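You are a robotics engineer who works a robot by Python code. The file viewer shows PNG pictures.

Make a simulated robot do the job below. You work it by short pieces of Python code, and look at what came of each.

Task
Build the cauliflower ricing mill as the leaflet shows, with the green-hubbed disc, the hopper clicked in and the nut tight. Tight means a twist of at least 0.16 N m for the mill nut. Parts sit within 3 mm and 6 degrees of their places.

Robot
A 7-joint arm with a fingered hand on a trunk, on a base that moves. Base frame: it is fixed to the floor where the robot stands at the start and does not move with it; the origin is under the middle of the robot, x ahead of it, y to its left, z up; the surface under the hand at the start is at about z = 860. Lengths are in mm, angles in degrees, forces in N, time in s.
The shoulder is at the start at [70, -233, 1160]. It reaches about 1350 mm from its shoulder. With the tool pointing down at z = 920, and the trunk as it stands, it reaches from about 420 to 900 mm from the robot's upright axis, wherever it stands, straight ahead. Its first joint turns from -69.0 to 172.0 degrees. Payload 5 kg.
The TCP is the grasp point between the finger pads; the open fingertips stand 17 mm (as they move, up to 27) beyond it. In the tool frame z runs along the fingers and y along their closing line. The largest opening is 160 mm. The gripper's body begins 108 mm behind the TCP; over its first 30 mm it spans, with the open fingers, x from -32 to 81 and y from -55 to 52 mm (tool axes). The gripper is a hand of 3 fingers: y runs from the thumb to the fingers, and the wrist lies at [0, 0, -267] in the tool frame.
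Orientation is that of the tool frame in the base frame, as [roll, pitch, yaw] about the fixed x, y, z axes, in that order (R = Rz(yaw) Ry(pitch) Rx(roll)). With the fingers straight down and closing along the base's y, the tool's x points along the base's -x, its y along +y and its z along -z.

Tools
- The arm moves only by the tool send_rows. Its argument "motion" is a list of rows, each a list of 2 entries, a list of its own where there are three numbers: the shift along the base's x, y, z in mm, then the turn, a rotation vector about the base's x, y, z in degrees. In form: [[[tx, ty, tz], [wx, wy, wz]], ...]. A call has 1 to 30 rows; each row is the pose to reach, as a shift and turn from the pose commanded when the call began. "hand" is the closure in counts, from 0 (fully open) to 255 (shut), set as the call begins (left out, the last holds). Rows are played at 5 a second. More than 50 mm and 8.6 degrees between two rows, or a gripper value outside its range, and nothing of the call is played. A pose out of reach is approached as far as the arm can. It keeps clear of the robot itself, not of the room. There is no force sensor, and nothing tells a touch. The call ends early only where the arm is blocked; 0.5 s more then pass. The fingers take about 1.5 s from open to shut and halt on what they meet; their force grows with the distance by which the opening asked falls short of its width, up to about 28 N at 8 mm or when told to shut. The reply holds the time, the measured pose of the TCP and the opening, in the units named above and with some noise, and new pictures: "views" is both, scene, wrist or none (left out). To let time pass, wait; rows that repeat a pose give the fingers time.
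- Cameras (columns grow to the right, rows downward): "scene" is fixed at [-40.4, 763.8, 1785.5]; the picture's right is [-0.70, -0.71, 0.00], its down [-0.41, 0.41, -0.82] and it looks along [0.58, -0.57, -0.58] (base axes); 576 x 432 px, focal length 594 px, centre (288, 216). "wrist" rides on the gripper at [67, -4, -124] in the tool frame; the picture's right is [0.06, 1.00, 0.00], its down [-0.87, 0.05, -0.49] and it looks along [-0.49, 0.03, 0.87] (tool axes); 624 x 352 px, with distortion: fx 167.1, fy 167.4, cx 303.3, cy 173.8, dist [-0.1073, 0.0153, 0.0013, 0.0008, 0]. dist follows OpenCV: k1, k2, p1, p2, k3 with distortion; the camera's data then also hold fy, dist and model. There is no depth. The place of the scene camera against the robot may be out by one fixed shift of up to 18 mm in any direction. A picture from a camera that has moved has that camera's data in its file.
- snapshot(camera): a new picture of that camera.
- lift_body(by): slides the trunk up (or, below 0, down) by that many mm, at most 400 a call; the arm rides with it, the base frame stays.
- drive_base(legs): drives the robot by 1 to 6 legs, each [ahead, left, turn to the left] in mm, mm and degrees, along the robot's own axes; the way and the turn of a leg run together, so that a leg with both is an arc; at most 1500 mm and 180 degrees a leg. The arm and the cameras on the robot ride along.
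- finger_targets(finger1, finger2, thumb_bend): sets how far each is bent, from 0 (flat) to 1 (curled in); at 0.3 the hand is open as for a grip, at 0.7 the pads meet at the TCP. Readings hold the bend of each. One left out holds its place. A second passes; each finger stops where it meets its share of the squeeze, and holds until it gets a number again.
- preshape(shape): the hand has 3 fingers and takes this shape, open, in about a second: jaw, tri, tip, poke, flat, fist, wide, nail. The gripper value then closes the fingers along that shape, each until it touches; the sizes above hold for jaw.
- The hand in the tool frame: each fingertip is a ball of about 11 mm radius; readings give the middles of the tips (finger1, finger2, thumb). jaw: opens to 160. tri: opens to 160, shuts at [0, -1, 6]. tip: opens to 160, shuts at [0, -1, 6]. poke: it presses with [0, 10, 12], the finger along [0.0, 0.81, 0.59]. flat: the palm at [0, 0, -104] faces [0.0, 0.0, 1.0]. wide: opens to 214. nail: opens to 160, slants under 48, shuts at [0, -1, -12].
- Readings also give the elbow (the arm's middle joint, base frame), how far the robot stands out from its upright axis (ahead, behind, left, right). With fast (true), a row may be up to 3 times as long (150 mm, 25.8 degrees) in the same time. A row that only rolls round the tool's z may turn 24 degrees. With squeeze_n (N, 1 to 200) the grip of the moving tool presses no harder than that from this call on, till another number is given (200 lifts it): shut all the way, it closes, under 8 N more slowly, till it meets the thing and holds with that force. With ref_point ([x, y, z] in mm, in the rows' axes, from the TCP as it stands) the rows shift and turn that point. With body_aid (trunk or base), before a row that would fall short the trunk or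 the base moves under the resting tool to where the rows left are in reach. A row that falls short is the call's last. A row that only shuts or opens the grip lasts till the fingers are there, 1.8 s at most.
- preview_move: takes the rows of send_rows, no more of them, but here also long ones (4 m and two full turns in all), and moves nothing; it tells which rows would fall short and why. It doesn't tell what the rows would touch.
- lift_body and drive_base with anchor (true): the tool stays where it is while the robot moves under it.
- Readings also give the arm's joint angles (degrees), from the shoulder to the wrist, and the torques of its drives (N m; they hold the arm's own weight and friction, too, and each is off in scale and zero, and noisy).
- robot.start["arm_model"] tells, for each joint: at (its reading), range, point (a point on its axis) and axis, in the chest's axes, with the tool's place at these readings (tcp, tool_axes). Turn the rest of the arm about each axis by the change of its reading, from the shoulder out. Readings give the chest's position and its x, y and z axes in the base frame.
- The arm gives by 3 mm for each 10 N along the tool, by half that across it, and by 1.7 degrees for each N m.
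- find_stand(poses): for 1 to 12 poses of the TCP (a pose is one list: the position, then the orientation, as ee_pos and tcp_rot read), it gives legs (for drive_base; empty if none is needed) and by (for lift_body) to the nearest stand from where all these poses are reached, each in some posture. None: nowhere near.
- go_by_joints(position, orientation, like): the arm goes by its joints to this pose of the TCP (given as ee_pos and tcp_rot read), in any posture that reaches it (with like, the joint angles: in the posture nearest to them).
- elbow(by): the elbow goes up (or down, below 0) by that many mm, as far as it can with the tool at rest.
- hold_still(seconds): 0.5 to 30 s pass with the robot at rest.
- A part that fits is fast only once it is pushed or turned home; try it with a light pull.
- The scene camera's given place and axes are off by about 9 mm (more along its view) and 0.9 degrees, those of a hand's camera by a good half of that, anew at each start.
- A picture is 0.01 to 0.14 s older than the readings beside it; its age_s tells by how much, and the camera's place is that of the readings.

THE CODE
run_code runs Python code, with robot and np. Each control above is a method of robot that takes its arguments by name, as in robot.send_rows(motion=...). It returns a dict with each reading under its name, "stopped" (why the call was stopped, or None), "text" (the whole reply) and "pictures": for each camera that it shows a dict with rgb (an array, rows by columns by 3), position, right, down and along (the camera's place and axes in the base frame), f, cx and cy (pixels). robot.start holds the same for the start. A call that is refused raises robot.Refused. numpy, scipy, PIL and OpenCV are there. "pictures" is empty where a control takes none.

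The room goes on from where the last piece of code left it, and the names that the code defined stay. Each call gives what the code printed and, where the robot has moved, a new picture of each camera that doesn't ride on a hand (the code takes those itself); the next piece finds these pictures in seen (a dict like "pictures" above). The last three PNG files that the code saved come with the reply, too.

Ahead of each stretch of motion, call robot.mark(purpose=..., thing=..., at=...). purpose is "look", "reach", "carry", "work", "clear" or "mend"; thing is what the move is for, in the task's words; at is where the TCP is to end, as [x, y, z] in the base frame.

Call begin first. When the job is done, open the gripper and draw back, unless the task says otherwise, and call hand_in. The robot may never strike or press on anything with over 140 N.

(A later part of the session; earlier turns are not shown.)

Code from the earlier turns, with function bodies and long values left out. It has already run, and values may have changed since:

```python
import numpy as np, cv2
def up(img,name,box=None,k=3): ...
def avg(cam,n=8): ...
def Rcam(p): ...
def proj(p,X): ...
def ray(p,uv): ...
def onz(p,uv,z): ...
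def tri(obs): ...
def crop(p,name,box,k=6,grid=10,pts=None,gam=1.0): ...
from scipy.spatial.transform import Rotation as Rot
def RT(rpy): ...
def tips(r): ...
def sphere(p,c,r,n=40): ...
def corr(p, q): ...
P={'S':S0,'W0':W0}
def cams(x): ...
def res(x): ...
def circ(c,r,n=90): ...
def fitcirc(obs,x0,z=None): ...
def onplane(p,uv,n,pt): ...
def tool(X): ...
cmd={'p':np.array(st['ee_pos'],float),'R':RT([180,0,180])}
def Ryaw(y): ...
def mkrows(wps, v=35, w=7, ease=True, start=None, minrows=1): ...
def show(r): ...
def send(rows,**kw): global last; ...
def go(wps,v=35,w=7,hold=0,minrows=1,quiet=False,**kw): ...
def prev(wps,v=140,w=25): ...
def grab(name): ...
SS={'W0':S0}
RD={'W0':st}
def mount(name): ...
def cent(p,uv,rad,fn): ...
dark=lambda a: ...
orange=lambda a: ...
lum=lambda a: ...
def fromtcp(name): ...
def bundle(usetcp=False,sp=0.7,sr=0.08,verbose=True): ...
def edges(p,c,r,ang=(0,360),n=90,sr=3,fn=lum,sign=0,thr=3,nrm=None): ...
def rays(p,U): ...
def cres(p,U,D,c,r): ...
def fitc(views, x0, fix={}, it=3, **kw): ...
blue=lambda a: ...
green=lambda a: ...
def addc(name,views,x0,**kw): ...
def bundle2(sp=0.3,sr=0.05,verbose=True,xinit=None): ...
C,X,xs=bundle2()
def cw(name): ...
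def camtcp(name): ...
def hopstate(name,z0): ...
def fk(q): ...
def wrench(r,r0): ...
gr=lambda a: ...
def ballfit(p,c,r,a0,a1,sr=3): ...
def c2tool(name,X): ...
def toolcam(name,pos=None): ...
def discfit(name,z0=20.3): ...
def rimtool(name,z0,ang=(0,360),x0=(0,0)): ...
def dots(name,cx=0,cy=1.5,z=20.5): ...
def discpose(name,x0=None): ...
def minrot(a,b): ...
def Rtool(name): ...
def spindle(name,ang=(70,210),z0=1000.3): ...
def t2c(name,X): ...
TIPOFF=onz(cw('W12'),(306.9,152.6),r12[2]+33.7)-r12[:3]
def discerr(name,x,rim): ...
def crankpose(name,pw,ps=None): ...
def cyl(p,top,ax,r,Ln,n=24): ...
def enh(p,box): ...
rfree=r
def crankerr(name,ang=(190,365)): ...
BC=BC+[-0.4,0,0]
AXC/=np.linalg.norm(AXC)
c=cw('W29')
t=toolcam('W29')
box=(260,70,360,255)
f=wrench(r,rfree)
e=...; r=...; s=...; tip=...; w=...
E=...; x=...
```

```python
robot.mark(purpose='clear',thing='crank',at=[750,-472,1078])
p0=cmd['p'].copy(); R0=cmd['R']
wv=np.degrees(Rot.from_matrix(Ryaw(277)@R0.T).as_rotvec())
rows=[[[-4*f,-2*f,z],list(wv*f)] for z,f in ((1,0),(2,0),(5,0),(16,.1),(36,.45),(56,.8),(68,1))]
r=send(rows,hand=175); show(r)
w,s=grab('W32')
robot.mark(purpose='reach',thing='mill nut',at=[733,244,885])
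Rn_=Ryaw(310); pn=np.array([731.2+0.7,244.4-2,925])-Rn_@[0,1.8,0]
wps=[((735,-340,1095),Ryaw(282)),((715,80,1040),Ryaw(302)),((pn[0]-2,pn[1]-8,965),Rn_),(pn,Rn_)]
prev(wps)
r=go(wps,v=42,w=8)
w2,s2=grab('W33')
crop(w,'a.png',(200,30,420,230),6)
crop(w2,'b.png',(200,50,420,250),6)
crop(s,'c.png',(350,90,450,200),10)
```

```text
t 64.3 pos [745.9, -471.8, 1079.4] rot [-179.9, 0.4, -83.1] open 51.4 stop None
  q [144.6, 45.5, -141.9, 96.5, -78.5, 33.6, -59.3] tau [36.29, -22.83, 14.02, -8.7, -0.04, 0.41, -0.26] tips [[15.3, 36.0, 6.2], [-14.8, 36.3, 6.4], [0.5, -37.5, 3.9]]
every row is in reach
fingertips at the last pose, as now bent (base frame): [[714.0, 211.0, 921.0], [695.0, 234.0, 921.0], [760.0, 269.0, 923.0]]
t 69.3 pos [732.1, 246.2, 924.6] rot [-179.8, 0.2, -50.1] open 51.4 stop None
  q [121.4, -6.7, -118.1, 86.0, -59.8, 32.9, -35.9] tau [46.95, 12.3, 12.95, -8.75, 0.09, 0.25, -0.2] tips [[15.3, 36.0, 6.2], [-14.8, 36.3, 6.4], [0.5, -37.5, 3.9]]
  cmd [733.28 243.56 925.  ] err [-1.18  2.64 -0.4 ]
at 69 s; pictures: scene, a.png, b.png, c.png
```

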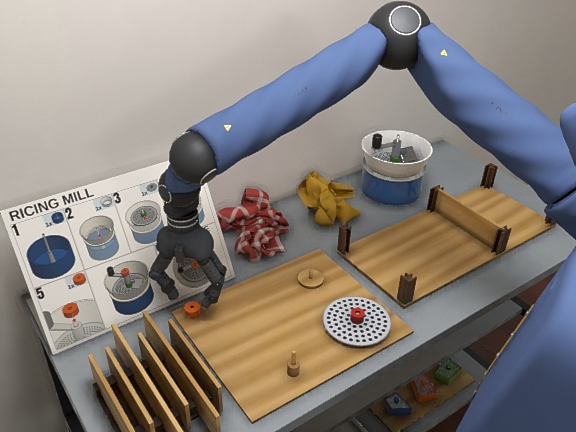

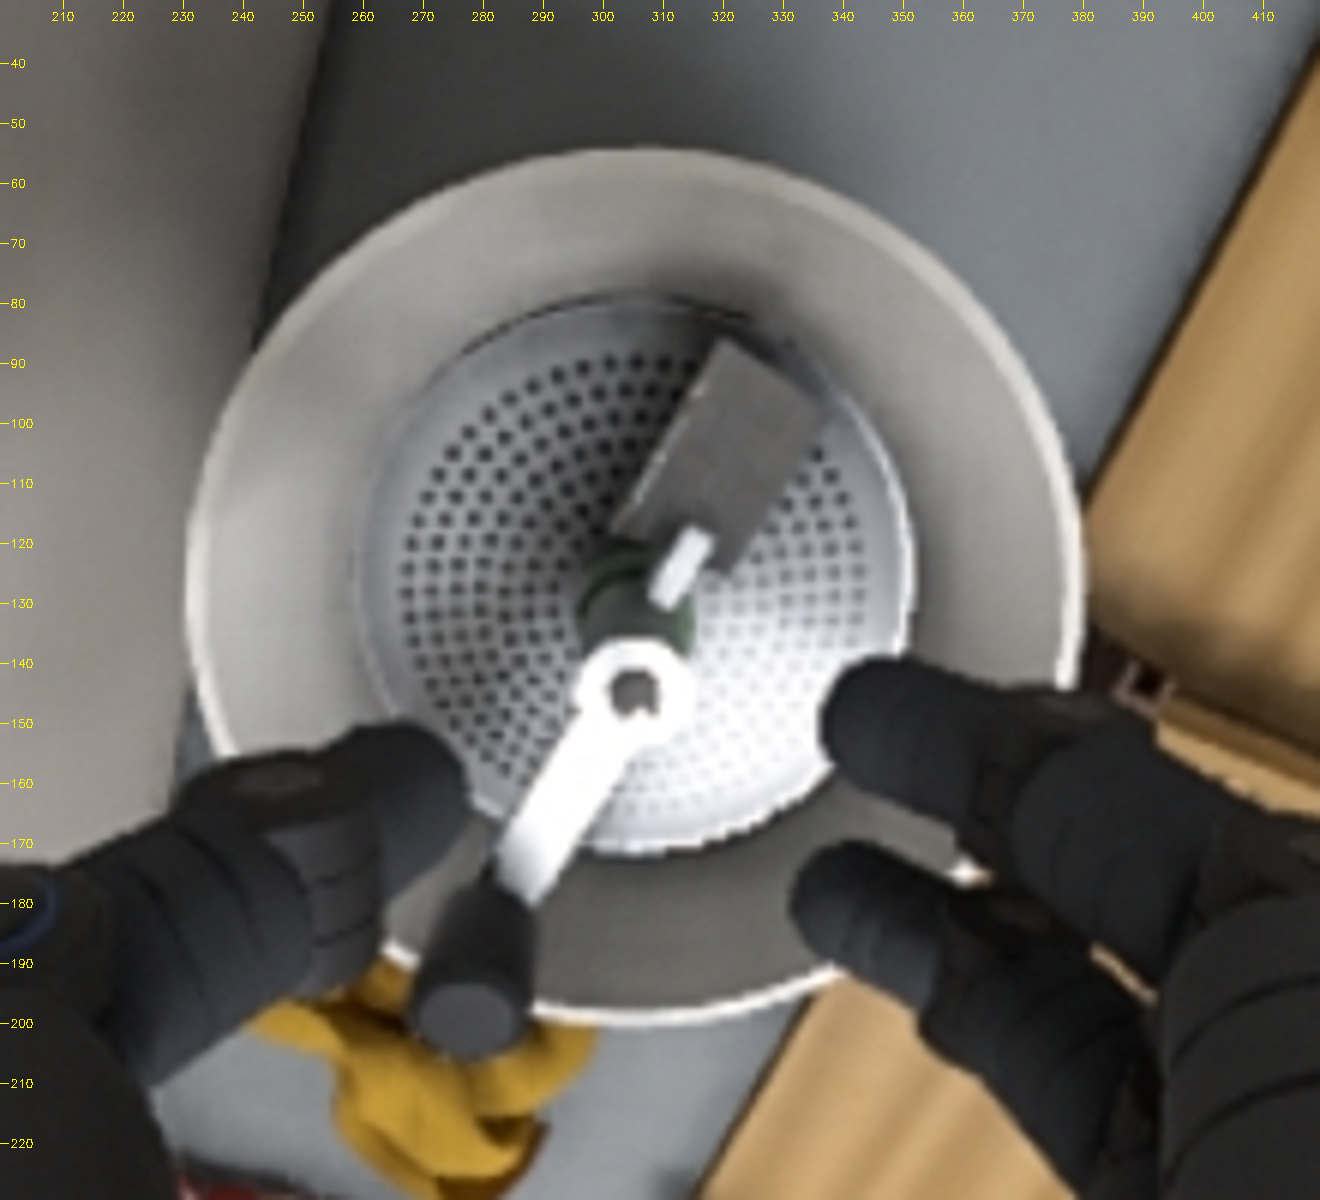

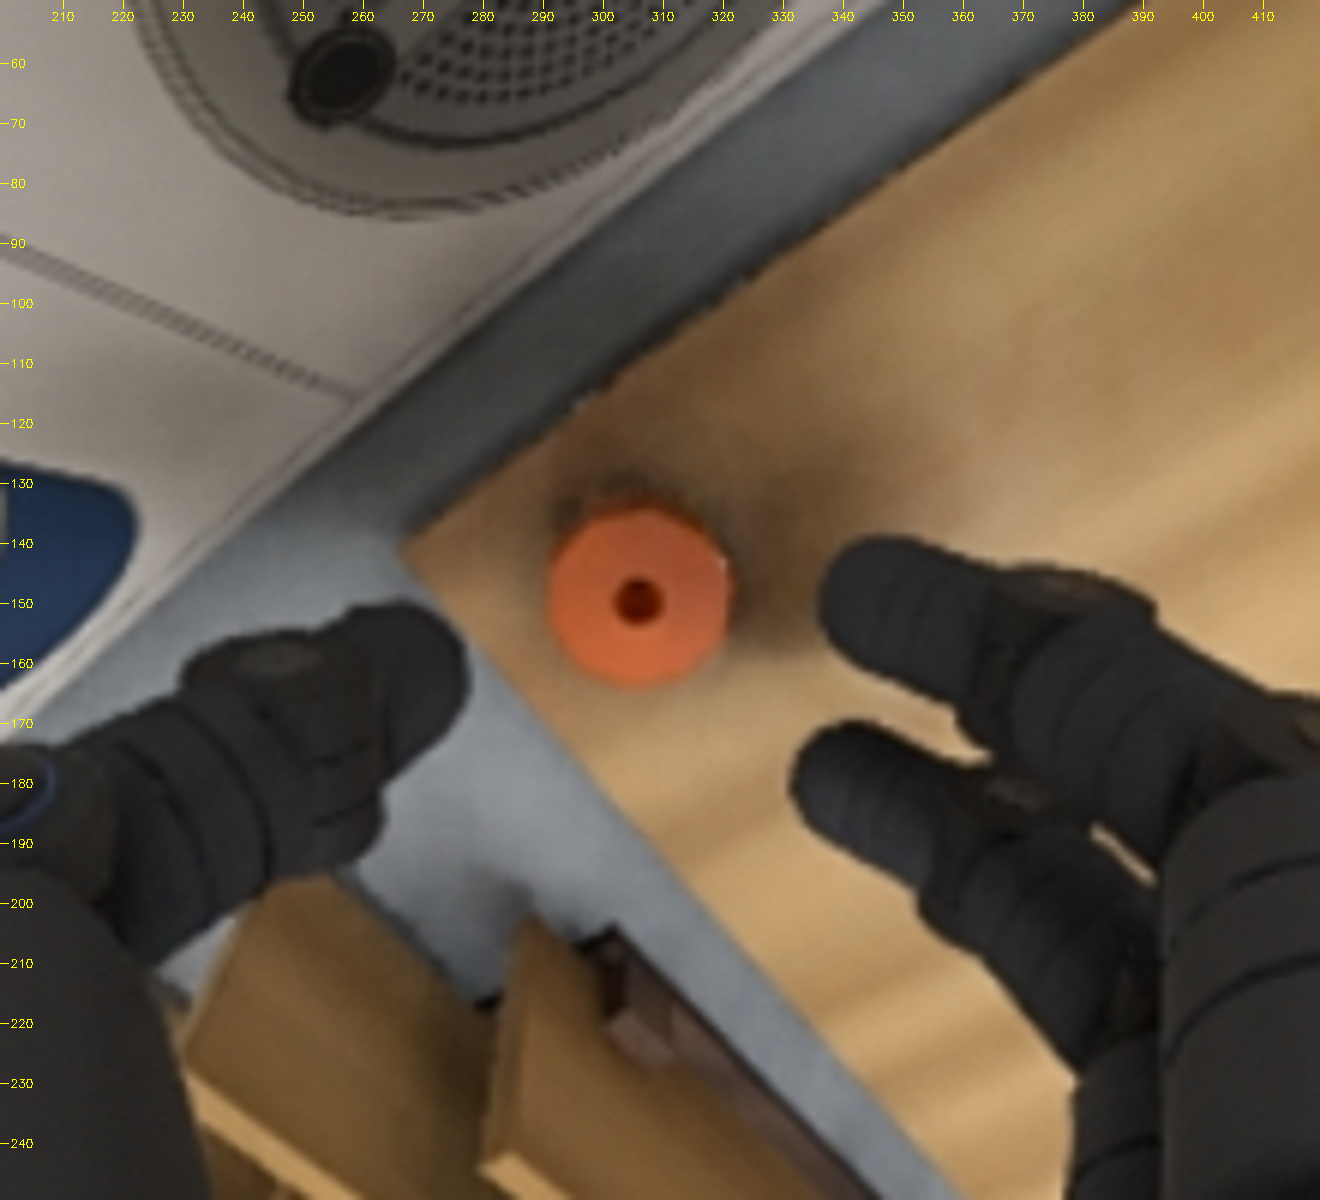

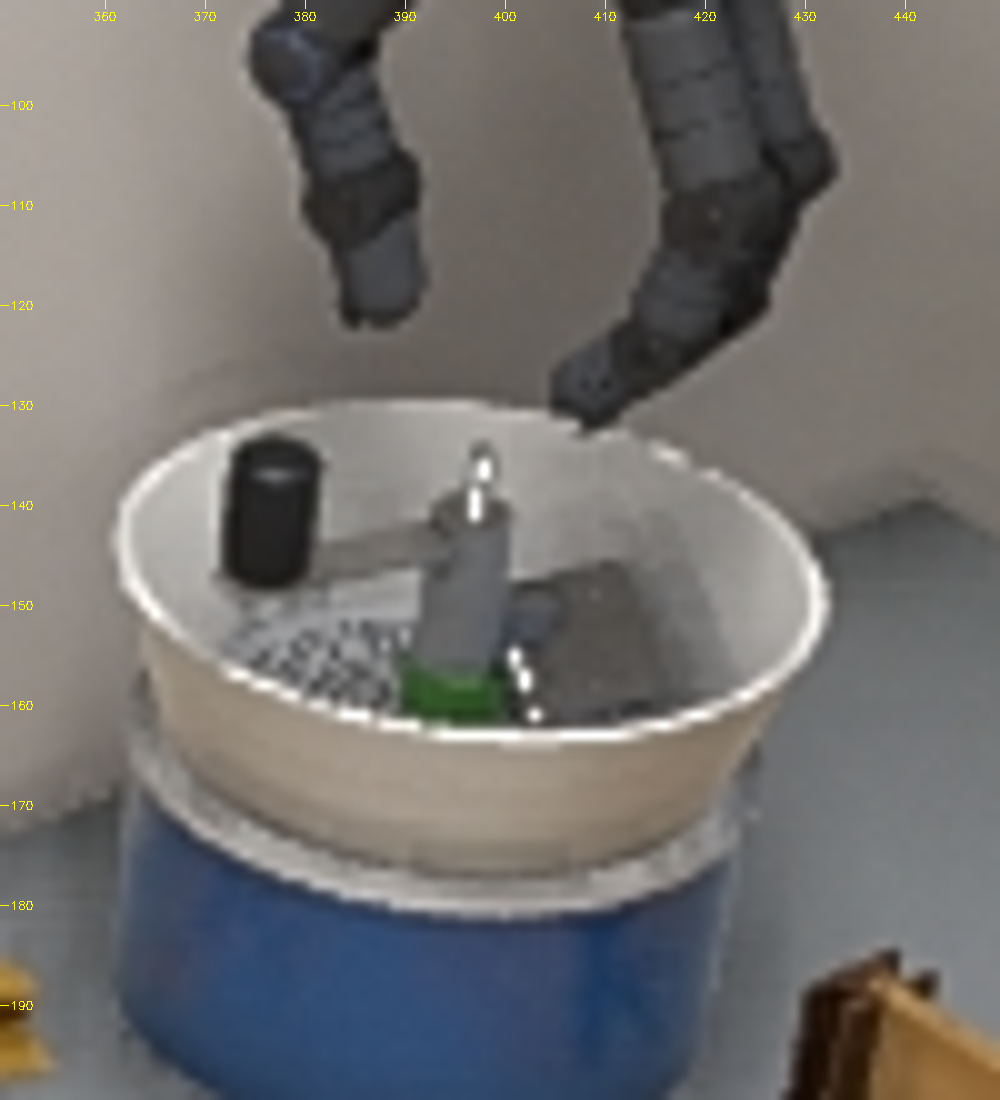

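```python
org=lambda a:(a[...,0]-a[...,1])/(a.sum(-1)+30)*400
t=toolcam('W33'); c=cw('W33')
x,E=fitc([(c,dict(ang=(20,240)))],[731.2,244.4,884.7,16.7],fix={2:884.7},sign=-1,sr=3,fn=org); print('nut',x,c2tool('W33',x[:3]))
xh,E2=fitc([(c,{})],[x[0],x[1],884.7,4],fix={2:884.7},sign=1,sr=2,fn=lum); print('hole',xh,c2tool('W33',xh[:3]))
xb,E3=fitc([(c,dict(ang=(260,360)))],[xh[0],xh[1],870,x[3]],fix={0:xh[0],1:xh[1],3:x[3]},sign=-1,sr=3,fn=org); print('bottom',xb)
print('tray corner',tri([(C['S'],(171.0,311.8)),(C['W0'],(391.3,109.5)),(c,(265.8,140.5))]),camtcp('W33'))
crop(t,'a.png',(280,120,335,175),18,pts=np.vstack(E+E2+E3))
```

```text
n [90] med res 0.19
nut [733.61 241.87 884.7   17.26] [ 0.54  0.99 40.84]
  n [90] med res 0.0
hole [733.48 242.52 884.7    4.24] [-0.04  0.68 40.85]
  n [90] med res 0.19
bottom [733.48 242.52 879.19  17.26]
tray corner (array([768.34, 273.99, 862.85]), [array([-0.1, -0. ]), array([-1. ,  0.7]), array([0.3, 2.1])]) [733.44 244.47 923.77]
at 69 s; pictures: a.png
```

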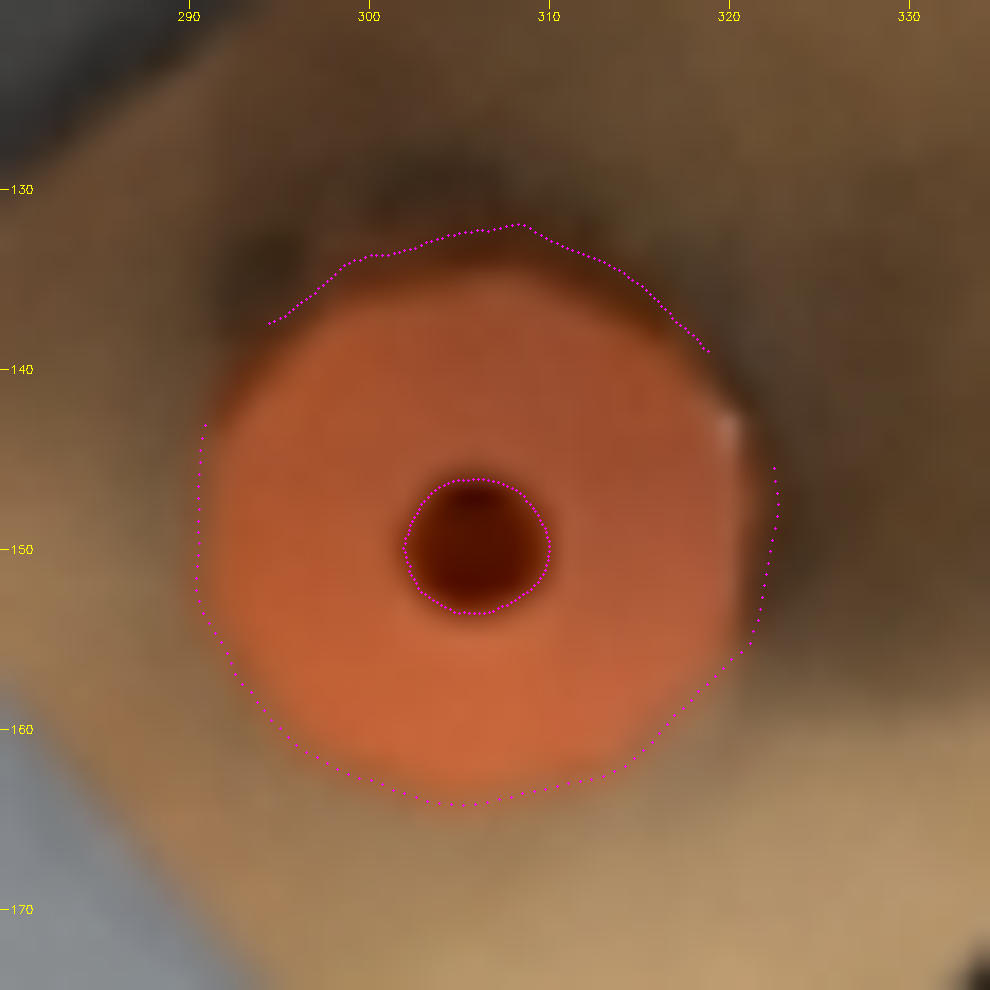

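```python
d=cmd['R']@np.array([0,-0.9,0])
r=go([(cmd['p']+d+[0,0,-18],cmd['R']),(cmd['p']+d+[0,0,-40],cmd['R'])],v=16)
rfree=r; w,s=grab('W34'); t=toolcam('W34')
xh,E2=fitc([(t,{})],[0,1.6,0.9,4.2],fix={2:0.9},sign=1,sr=3,fn=lum); print('hole',xh)
x,E=fitc([(t,dict(ang=(100,260)))],[0,1.6,0.9,17],fix={2:0.9,0:xh[0],1:xh[1]},sign=-1,sr=3,fn=org); print('nut',x)
crop(t,'a.png',(240,120,380,210),9,pts=np.vstack(E2+[proj(t,circ(xh[:3],16.7,40)),proj(t,circ(xh[:3]+[0,0,14],16.7,40))]))
crop(s,'b.png',(160,265,230,335),12)
```

```text
t 70.5 pos [732.6, 245.8, 887.7] rot [-179.9, 0.2, -50.1] open 51.4 stop None
  q [118.6, -7.0, -119.0, 86.3, -58.8, 30.1, -35.4] tau [46.43, 11.32, 11.47, -8.47, -0.01, 0.06, -0.26] tips [[15.3, 36.0, 6.2], [-14.8, 36.3, 6.4], [0.5, -37.5, 3.9]]
  cmd [733.97 244.14 885.  ] err [-1.37  1.66  2.7 ]
  n [90] med res 0.1
hole [-0.71 -0.09  0.9   4.24]
  n [90] med res 0.2
nut [-0.71 -0.09  0.9  16.41]
at 71 s; pictures: scene, a.png, b.png
```

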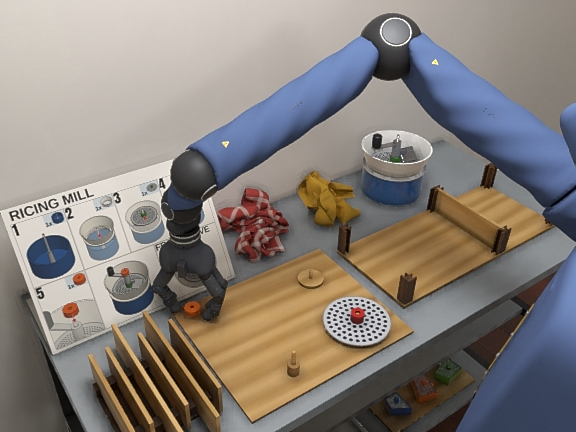

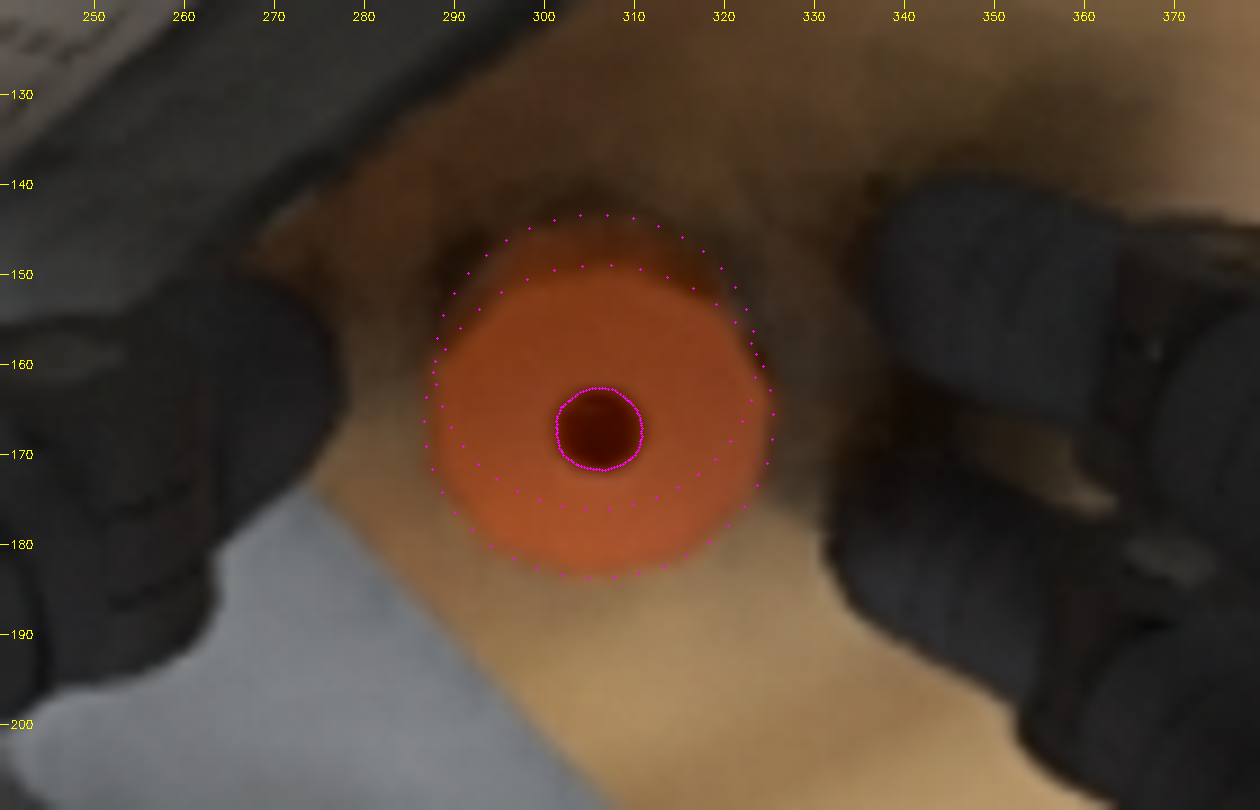

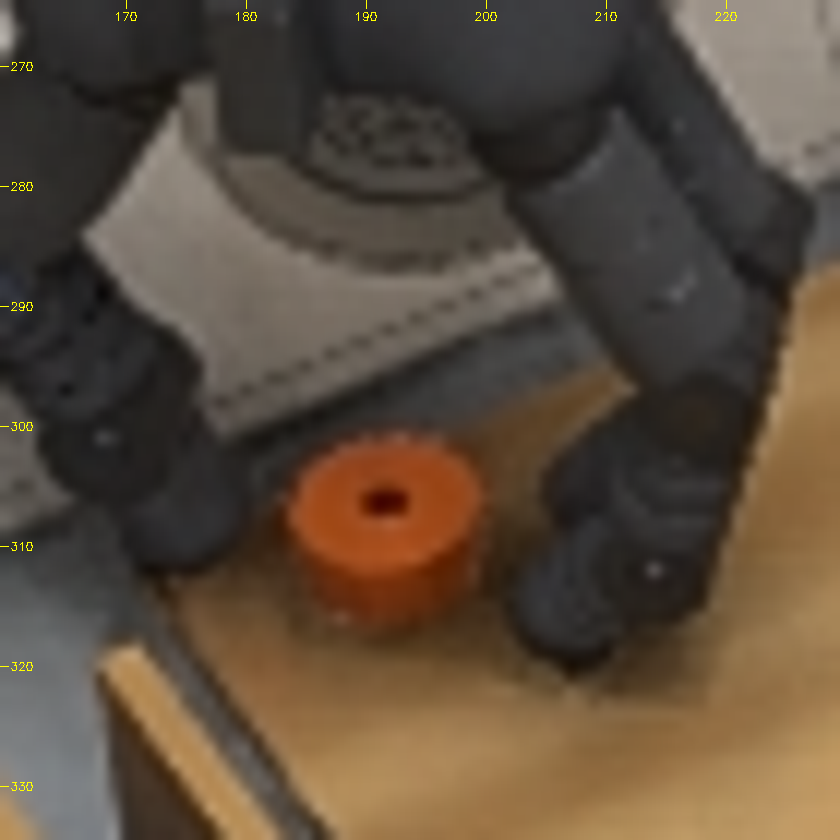

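```python
print(camtcp('W34')-camtcp('W33'))
d=cmd['R']@np.array([-0.3,-1.3,0])+[0,0,-1]
r=send([[list(d),[0,0,0]]]*4,hand=255,squeeze_n=15); show(r); print(wrench(r,rfree))
w,s=grab('W35'); t=toolcam('W35')
xh,E2=fitc([(t,{})],[0,1.6,0.9,4.2],fix={2:0.9},sign=1,sr=3,fn=lum); print('hole',xh)
crop(t,'a.png',(240,120,380,210),9,gam=.7,pts=np.vstack(E2+[proj(t,circ(xh[:3],16.7,40)),proj(t,circ(xh[:3]+[0,0,14],16.7,40))]))
crop(s,'b.png',(160,265,230,335),12,gam=.7)
```

```text
[  1.18  -2.66 -38.76]
t 71.8 pos [733.9, 246.0, 886.8] rot [-179.9, 0.1, -50.2] open 28.4 stop None
  q [118.6, -7.2, -119.1, 86.0, -58.9, 30.3, -35.6] tau [46.12, 11.26, 11.97, -7.9, 0.32, -0.03, -0.22] tips [[15.5, 25.4, 7.0], [-14.5, 25.1, 5.7], [-0.2, -24.4, 5.0]]
[-1.46 -0.14 -0.56  0.45 -0.44 -0.03]
  n [90] med res 0.1
hole [-1.3   3.09  0.9   4.16]
at 72 s; pictures: scene, a.png, b.png
```

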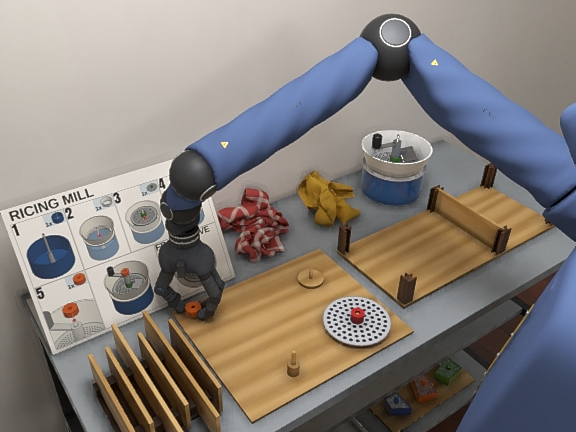

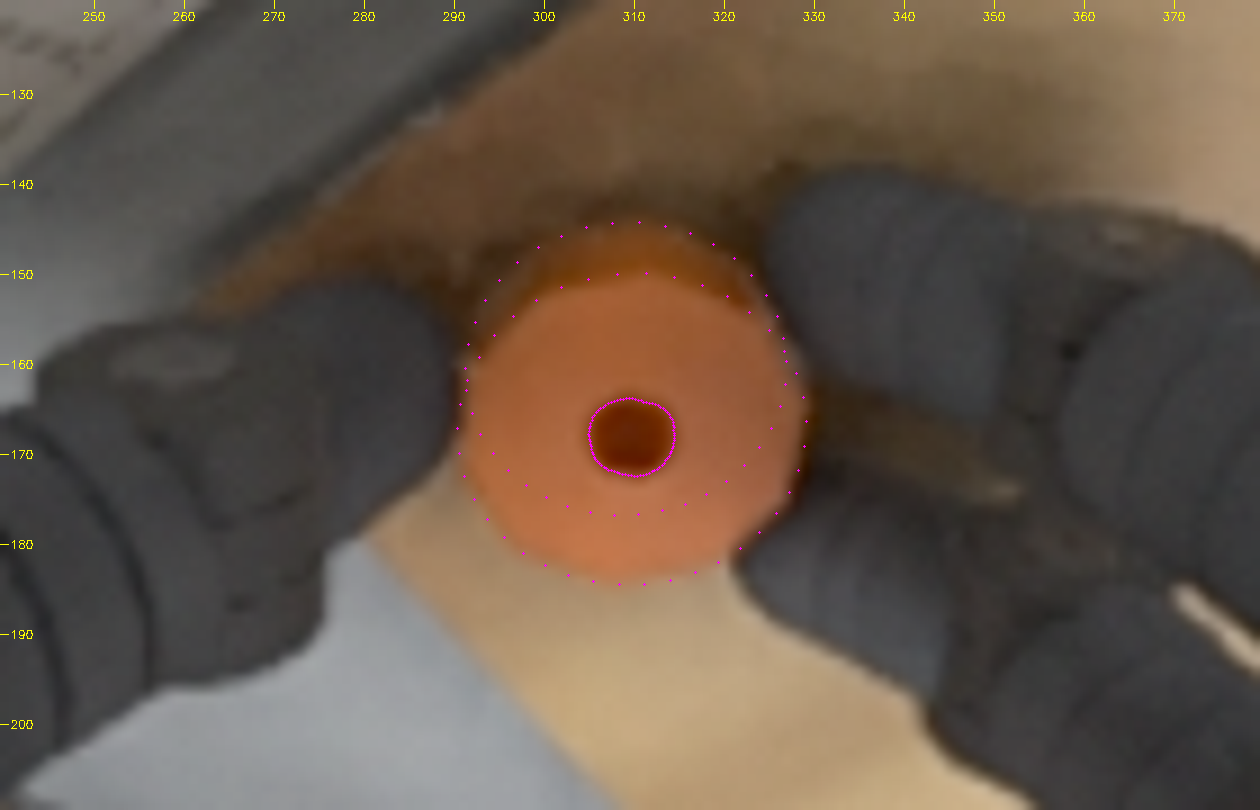

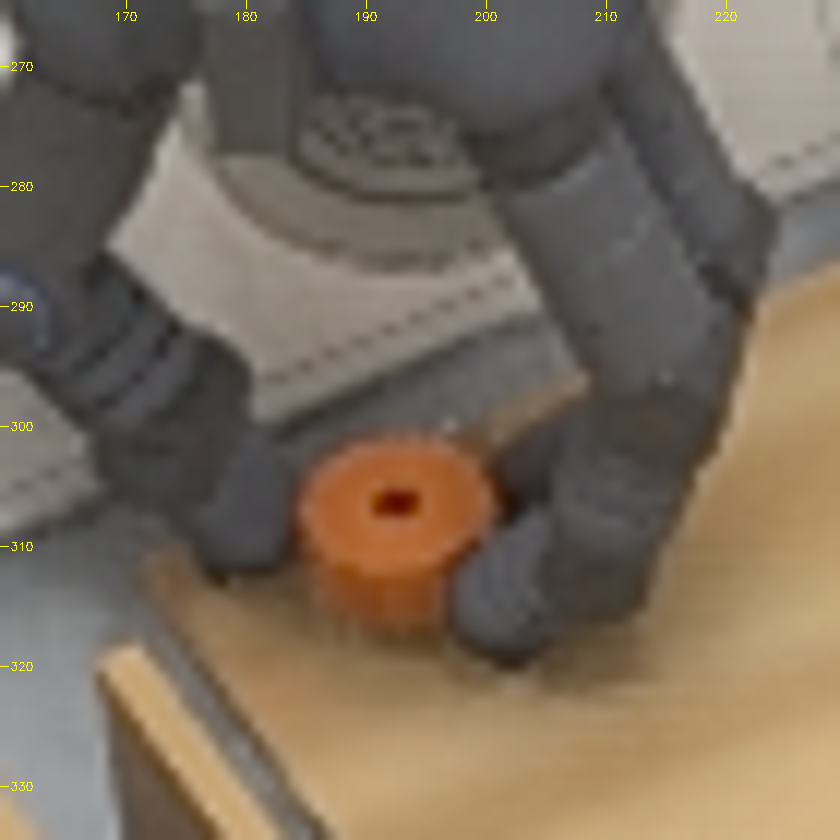

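```python
robot.mark(purpose='carry',thing='mill nut',at=[747,-474,1045])
r=send([[[0,0,z],[0,0,0]] for z in (0,0,2,8,18,32)]); show(r)
w,s=grab('W36'); t=toolcam('W36')
xh,E2=fitc([(t,{})],[0,2,0.9,4.2],fix={2:0.9},sign=1,sr=3,fn=lum); print('hole',xh)
crop(t,'a.png',(240,120,380,210),9,gam=.7,pts=np.vstack(E2+[proj(t,circ(xh[:3],16.7,40)),proj(t,circ(xh[:3]+[0,0,14],16.7,40))]))
crop(s,'b.png',(160,255,230,325),12,gam=.7)
```

```text
t 73.5 pos [733.0, 246.1, 916.6] rot [-179.8, 0.2, -50.2] open 25.8 stop None
  q [120.5, -6.7, -118.0, 85.8, -60.0, 32.1, -36.2] tau [47.45, 11.62, 12.39, -8.97, 0.02, 0.31, -0.25] tips [[15.9, 22.9, 6.4], [-14.9, 23.9, 5.9], [-0.3, -22.1, 3.6]]
  n [90] med res 0.09
hole [-1.89  3.7   0.9   4.22]
at 73 s; pictures: scene, a.png, b.png
```

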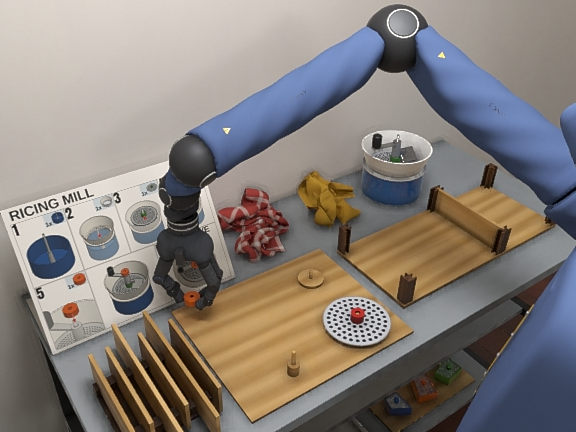

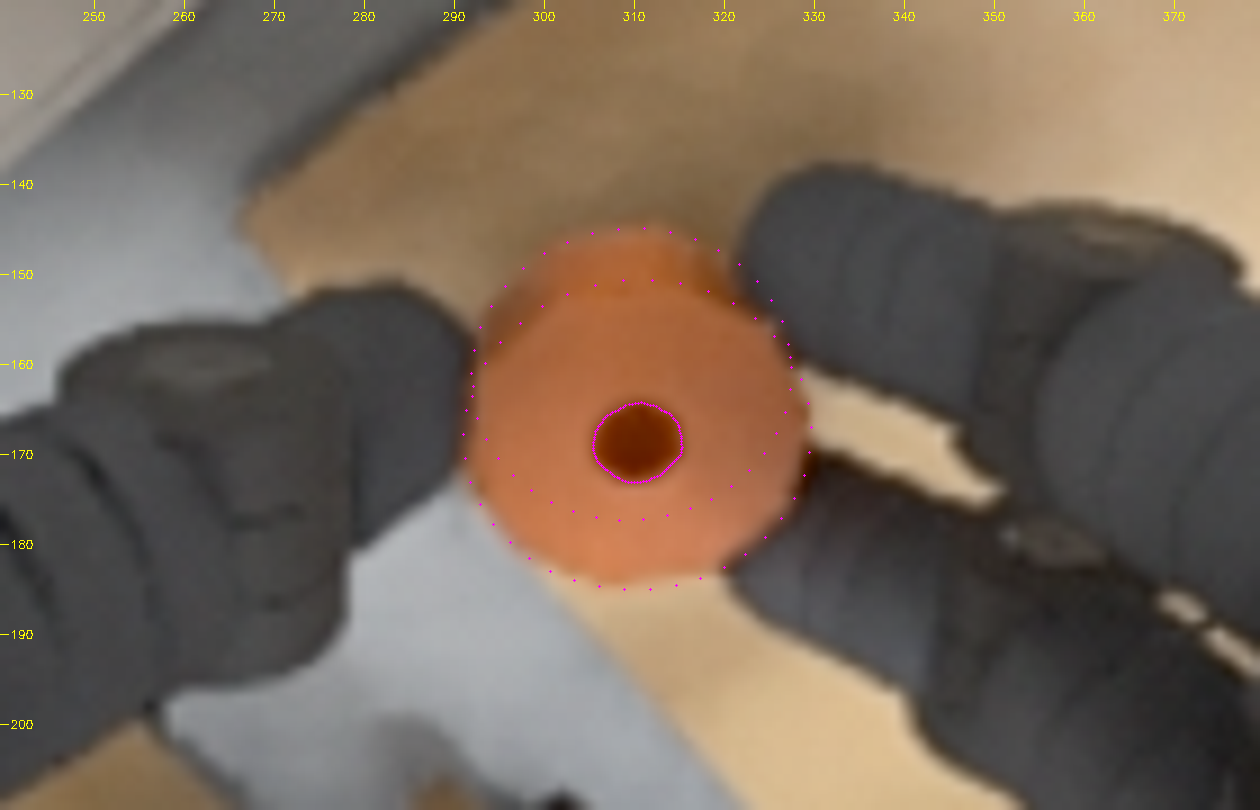

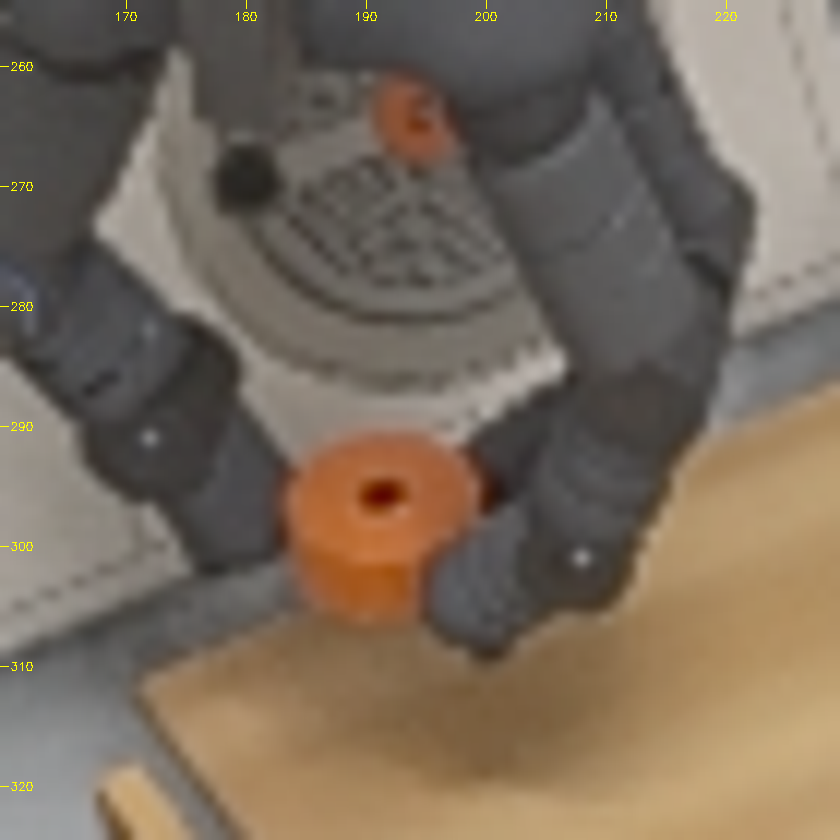

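```python
BN=np.array([-0.7,3.5,15.3]); Rs=Ryaw(375)
TIP2=np.array([746.6,-473.4,1031.4])
ph=TIP2+[0,0,9]-Rs@BN; print(ph)
wps=[((728,190,1000),Ryaw(315)),((725,-120,1085),Ryaw(345)),(ph+[-3,60,42],Ryaw(373)),(ph+[0,0,26],Rs),(ph,Rs)]
prev(wps)
rows=mkrows(wps,v=42,w=8); rows.append(rows[-1]); rows[-2]=[list(np.array(rows[-1][0])+[0,0,5]),rows[-1][1]]
print((np.array([a for a,b in rows])+cmd['p'])[-7:],len(rows))
r=send(rows); show(r); rfree=r; print(r['text'])
w,s=grab('W37')
crop(w,'a.png',(200,30,420,240),6)
crop(s,'b.png',(370,100,430,165),16)
```

```text
[ 746.37 -469.84 1055.7 ]
every row is in reach
fingertips at the last pose, as now bent (base frame): [[766.0, -486.0, 1052.0], [737.0, -495.0, 1052.0], [739.0, -447.0, 1054.0]]
[[ 736.74 -318.75 1096.17]
 [ 739.98 -358.96 1097.2 ]
 [ 742.76 -399.22 1097.68]
 [ 744.89 -439.35 1094.79]
 [ 746.37 -469.84 1075.89]
 [ 746.37 -469.84 1060.7 ]
 [ 746.37 -469.84 1055.7 ]] 22
t 78.9 pos [747.0, -467.3, 1059.9] rot [-179.9, 0.1, 14.8] open 25.5 stop None
  q [145.7, 43.9, -146.3, 98.3, -73.3, 34.3, -154.4] tau [36.03, -21.93, 14.54, -8.98, -0.05, 0.18, -0.21] tips [[15.9, 22.9, 6.4], [-14.9, 23.9, 5.9], [-0.3, -22.1, 3.6]]
t: 78.9
ee_pos: [747.0, -467.3, 1059.9]
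tcp_rot: [-179.9, 0.1, 14.8]
opening: 25.5
shape: jaw
bend: [0.64, 0.64, 0.64]
fingertips: [[15.9, 22.9, 6.4], [-14.9, 23.9, 5.9], [-0.3, -22.1, 3.6]]
joint angles: [145.7, 43.9, -146.3, 98.3, -73.3, 34.3, -154.4]
joint torques: [36.03, -21.93, 14.54, -8.98, -0.05, 0.18, -0.21]
elbow: [334.0, -607.6, 1490.0]
joints allow a turn about the tool's z of: [330.0, -10.0]
trunk travel left (down, up): [-550.0, 390.0]
robot x, y, heading: [-0.9, -0.6, 0.2]
stands out: [835.0, 280.0, 280.0, 716.0]
chest position: [4.1, -4.7, 1159.4]
chest axes: [[1.0, 0.0, -0.0039], [0.0, 1.0, 0.0049], [0.0039, -0.0049, 1.0]]
at 79 s; pictures: scene, a.png, b.png
```

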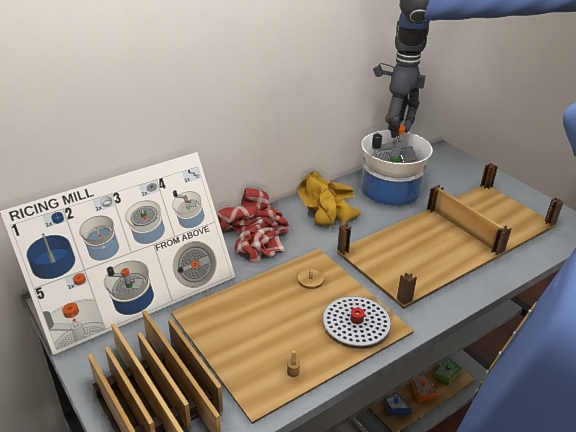

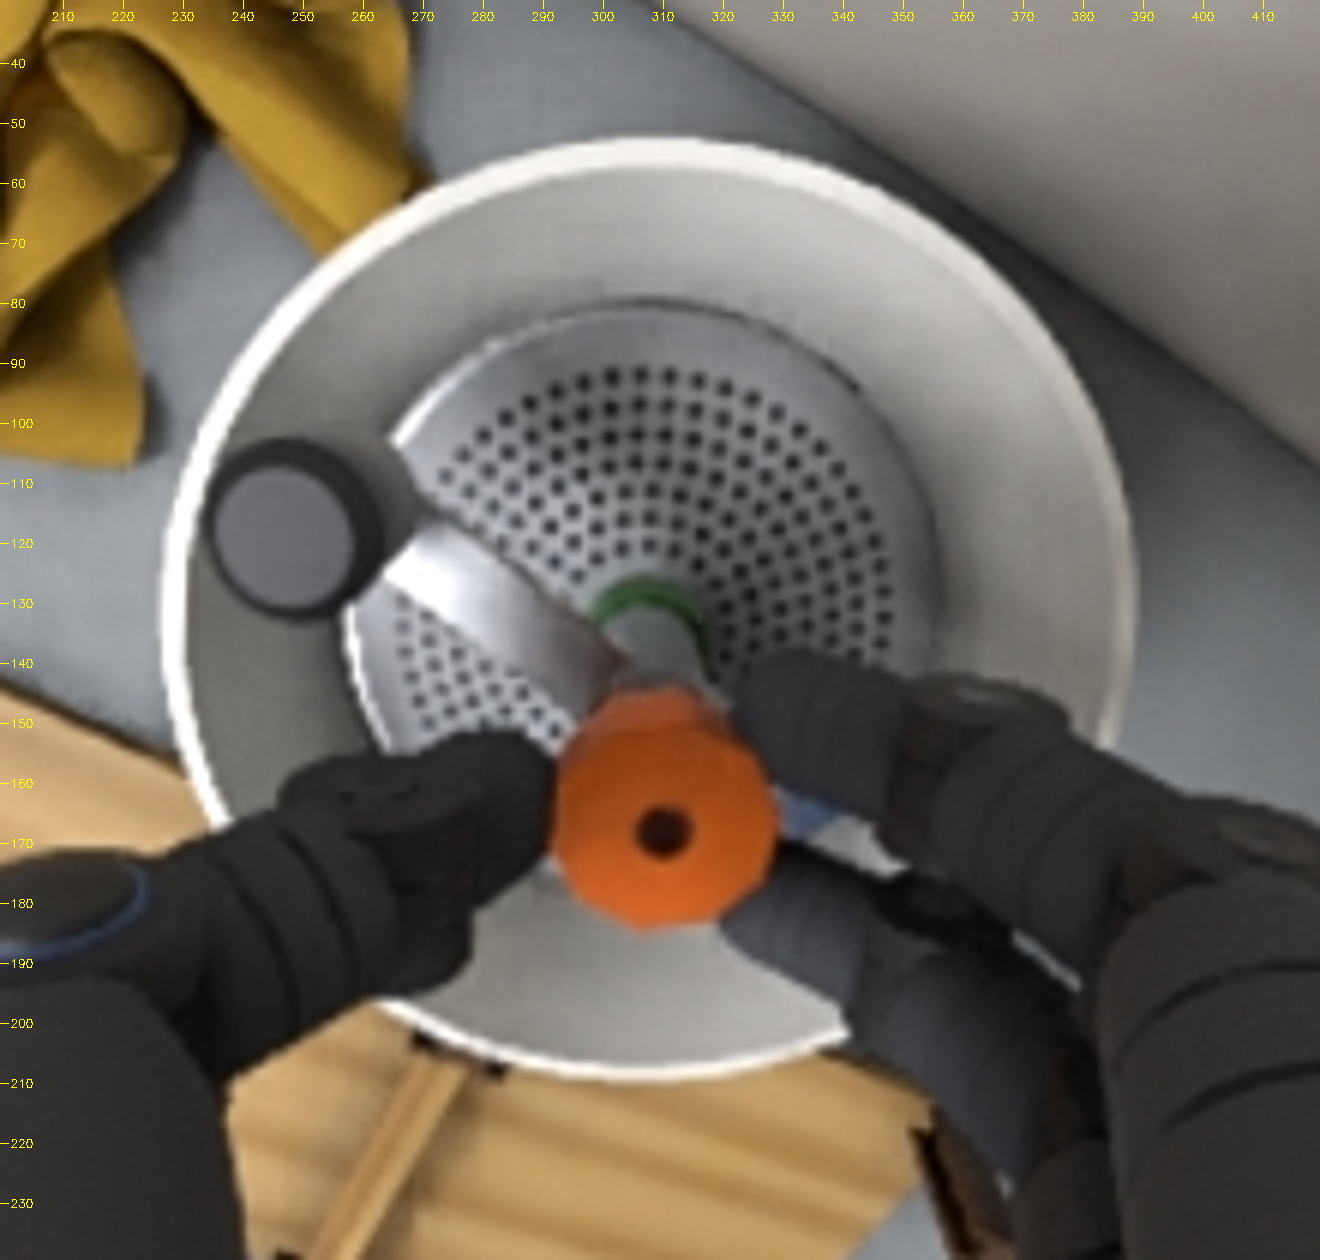

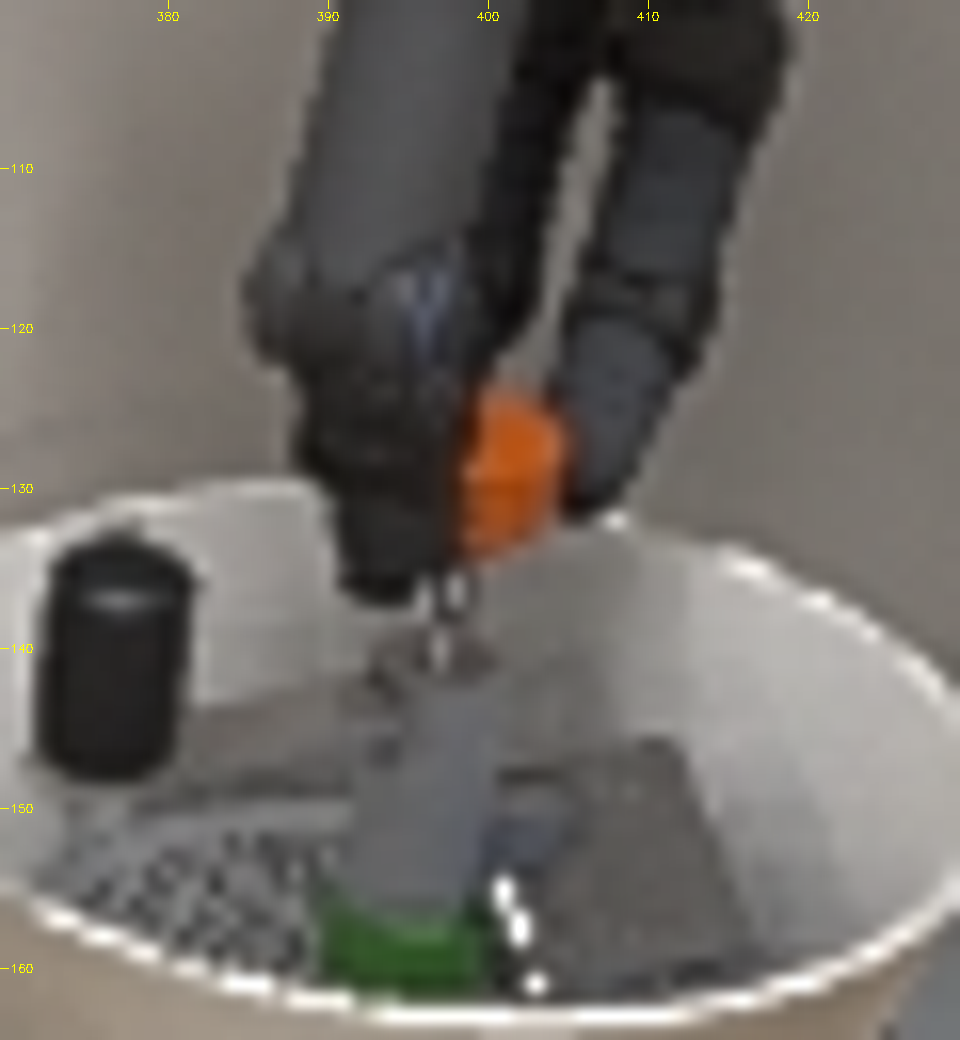

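```python
t=toolcam('W37'); c=cw('W37')
rim,E=spindle('W37',(-50,100)); tip=rim[:3]+TIPOFF*[0.5,1,1]; print(rim,'tip in tool',c2tool('W37',tip))
for z in (-2,-0.5,1):
    xh,E2=fitc([(t,{})],[-1,3.6,z,4.2],fix={2:z},sign=1,sr=3,fn=lum); print('hole',xh)
NT=np.array([-1.2,3.6,-0.5])
sc=C['S']
# scene offset: make the spindle tip agree with its picture
dS=np.array([397.8,135.0])-proj(sc,tip)[0]; print(dS)
pts=np.vstack([proj(sc,circ(t2c('W37',NT),16.7,40)),proj(sc,circ(t2c('W37',NT+[0,0,15.5]),16.7,40)),proj(sc,circ(tip,3.7,12)),proj(sc,circ(tip-[0,0,17.4],11.4,30))])+dS
crop(SS['W37'],'b.png',(385,118,415,148),32,pts=pts)
crop(t,'a.png',(285,120,335,190),18,pts=np.vstack([proj(t,circ(NT,16.7,40)),proj(t,circ(NT+[0,0,15.5],16.7,40)),proj(c,circ(tip-[0,0,62.4],11.4,40))]))
```

```text
n [90] med res 0.1
[ 746.73 -472.19  999.85   96.1 ] tip in tool [-3.54  3.61 25.54]
  n [90] med res 0.09
hole [-0.06  3.27 -2.    3.92]
  n [90] med res 0.1
hole [-0.83  3.4  -0.5   3.97]
  n [90] med res 0.09
hole [-1.59  3.53  1.    4.01]
[0.23 0.71]
at 79 s; pictures: b.png, a.png
```

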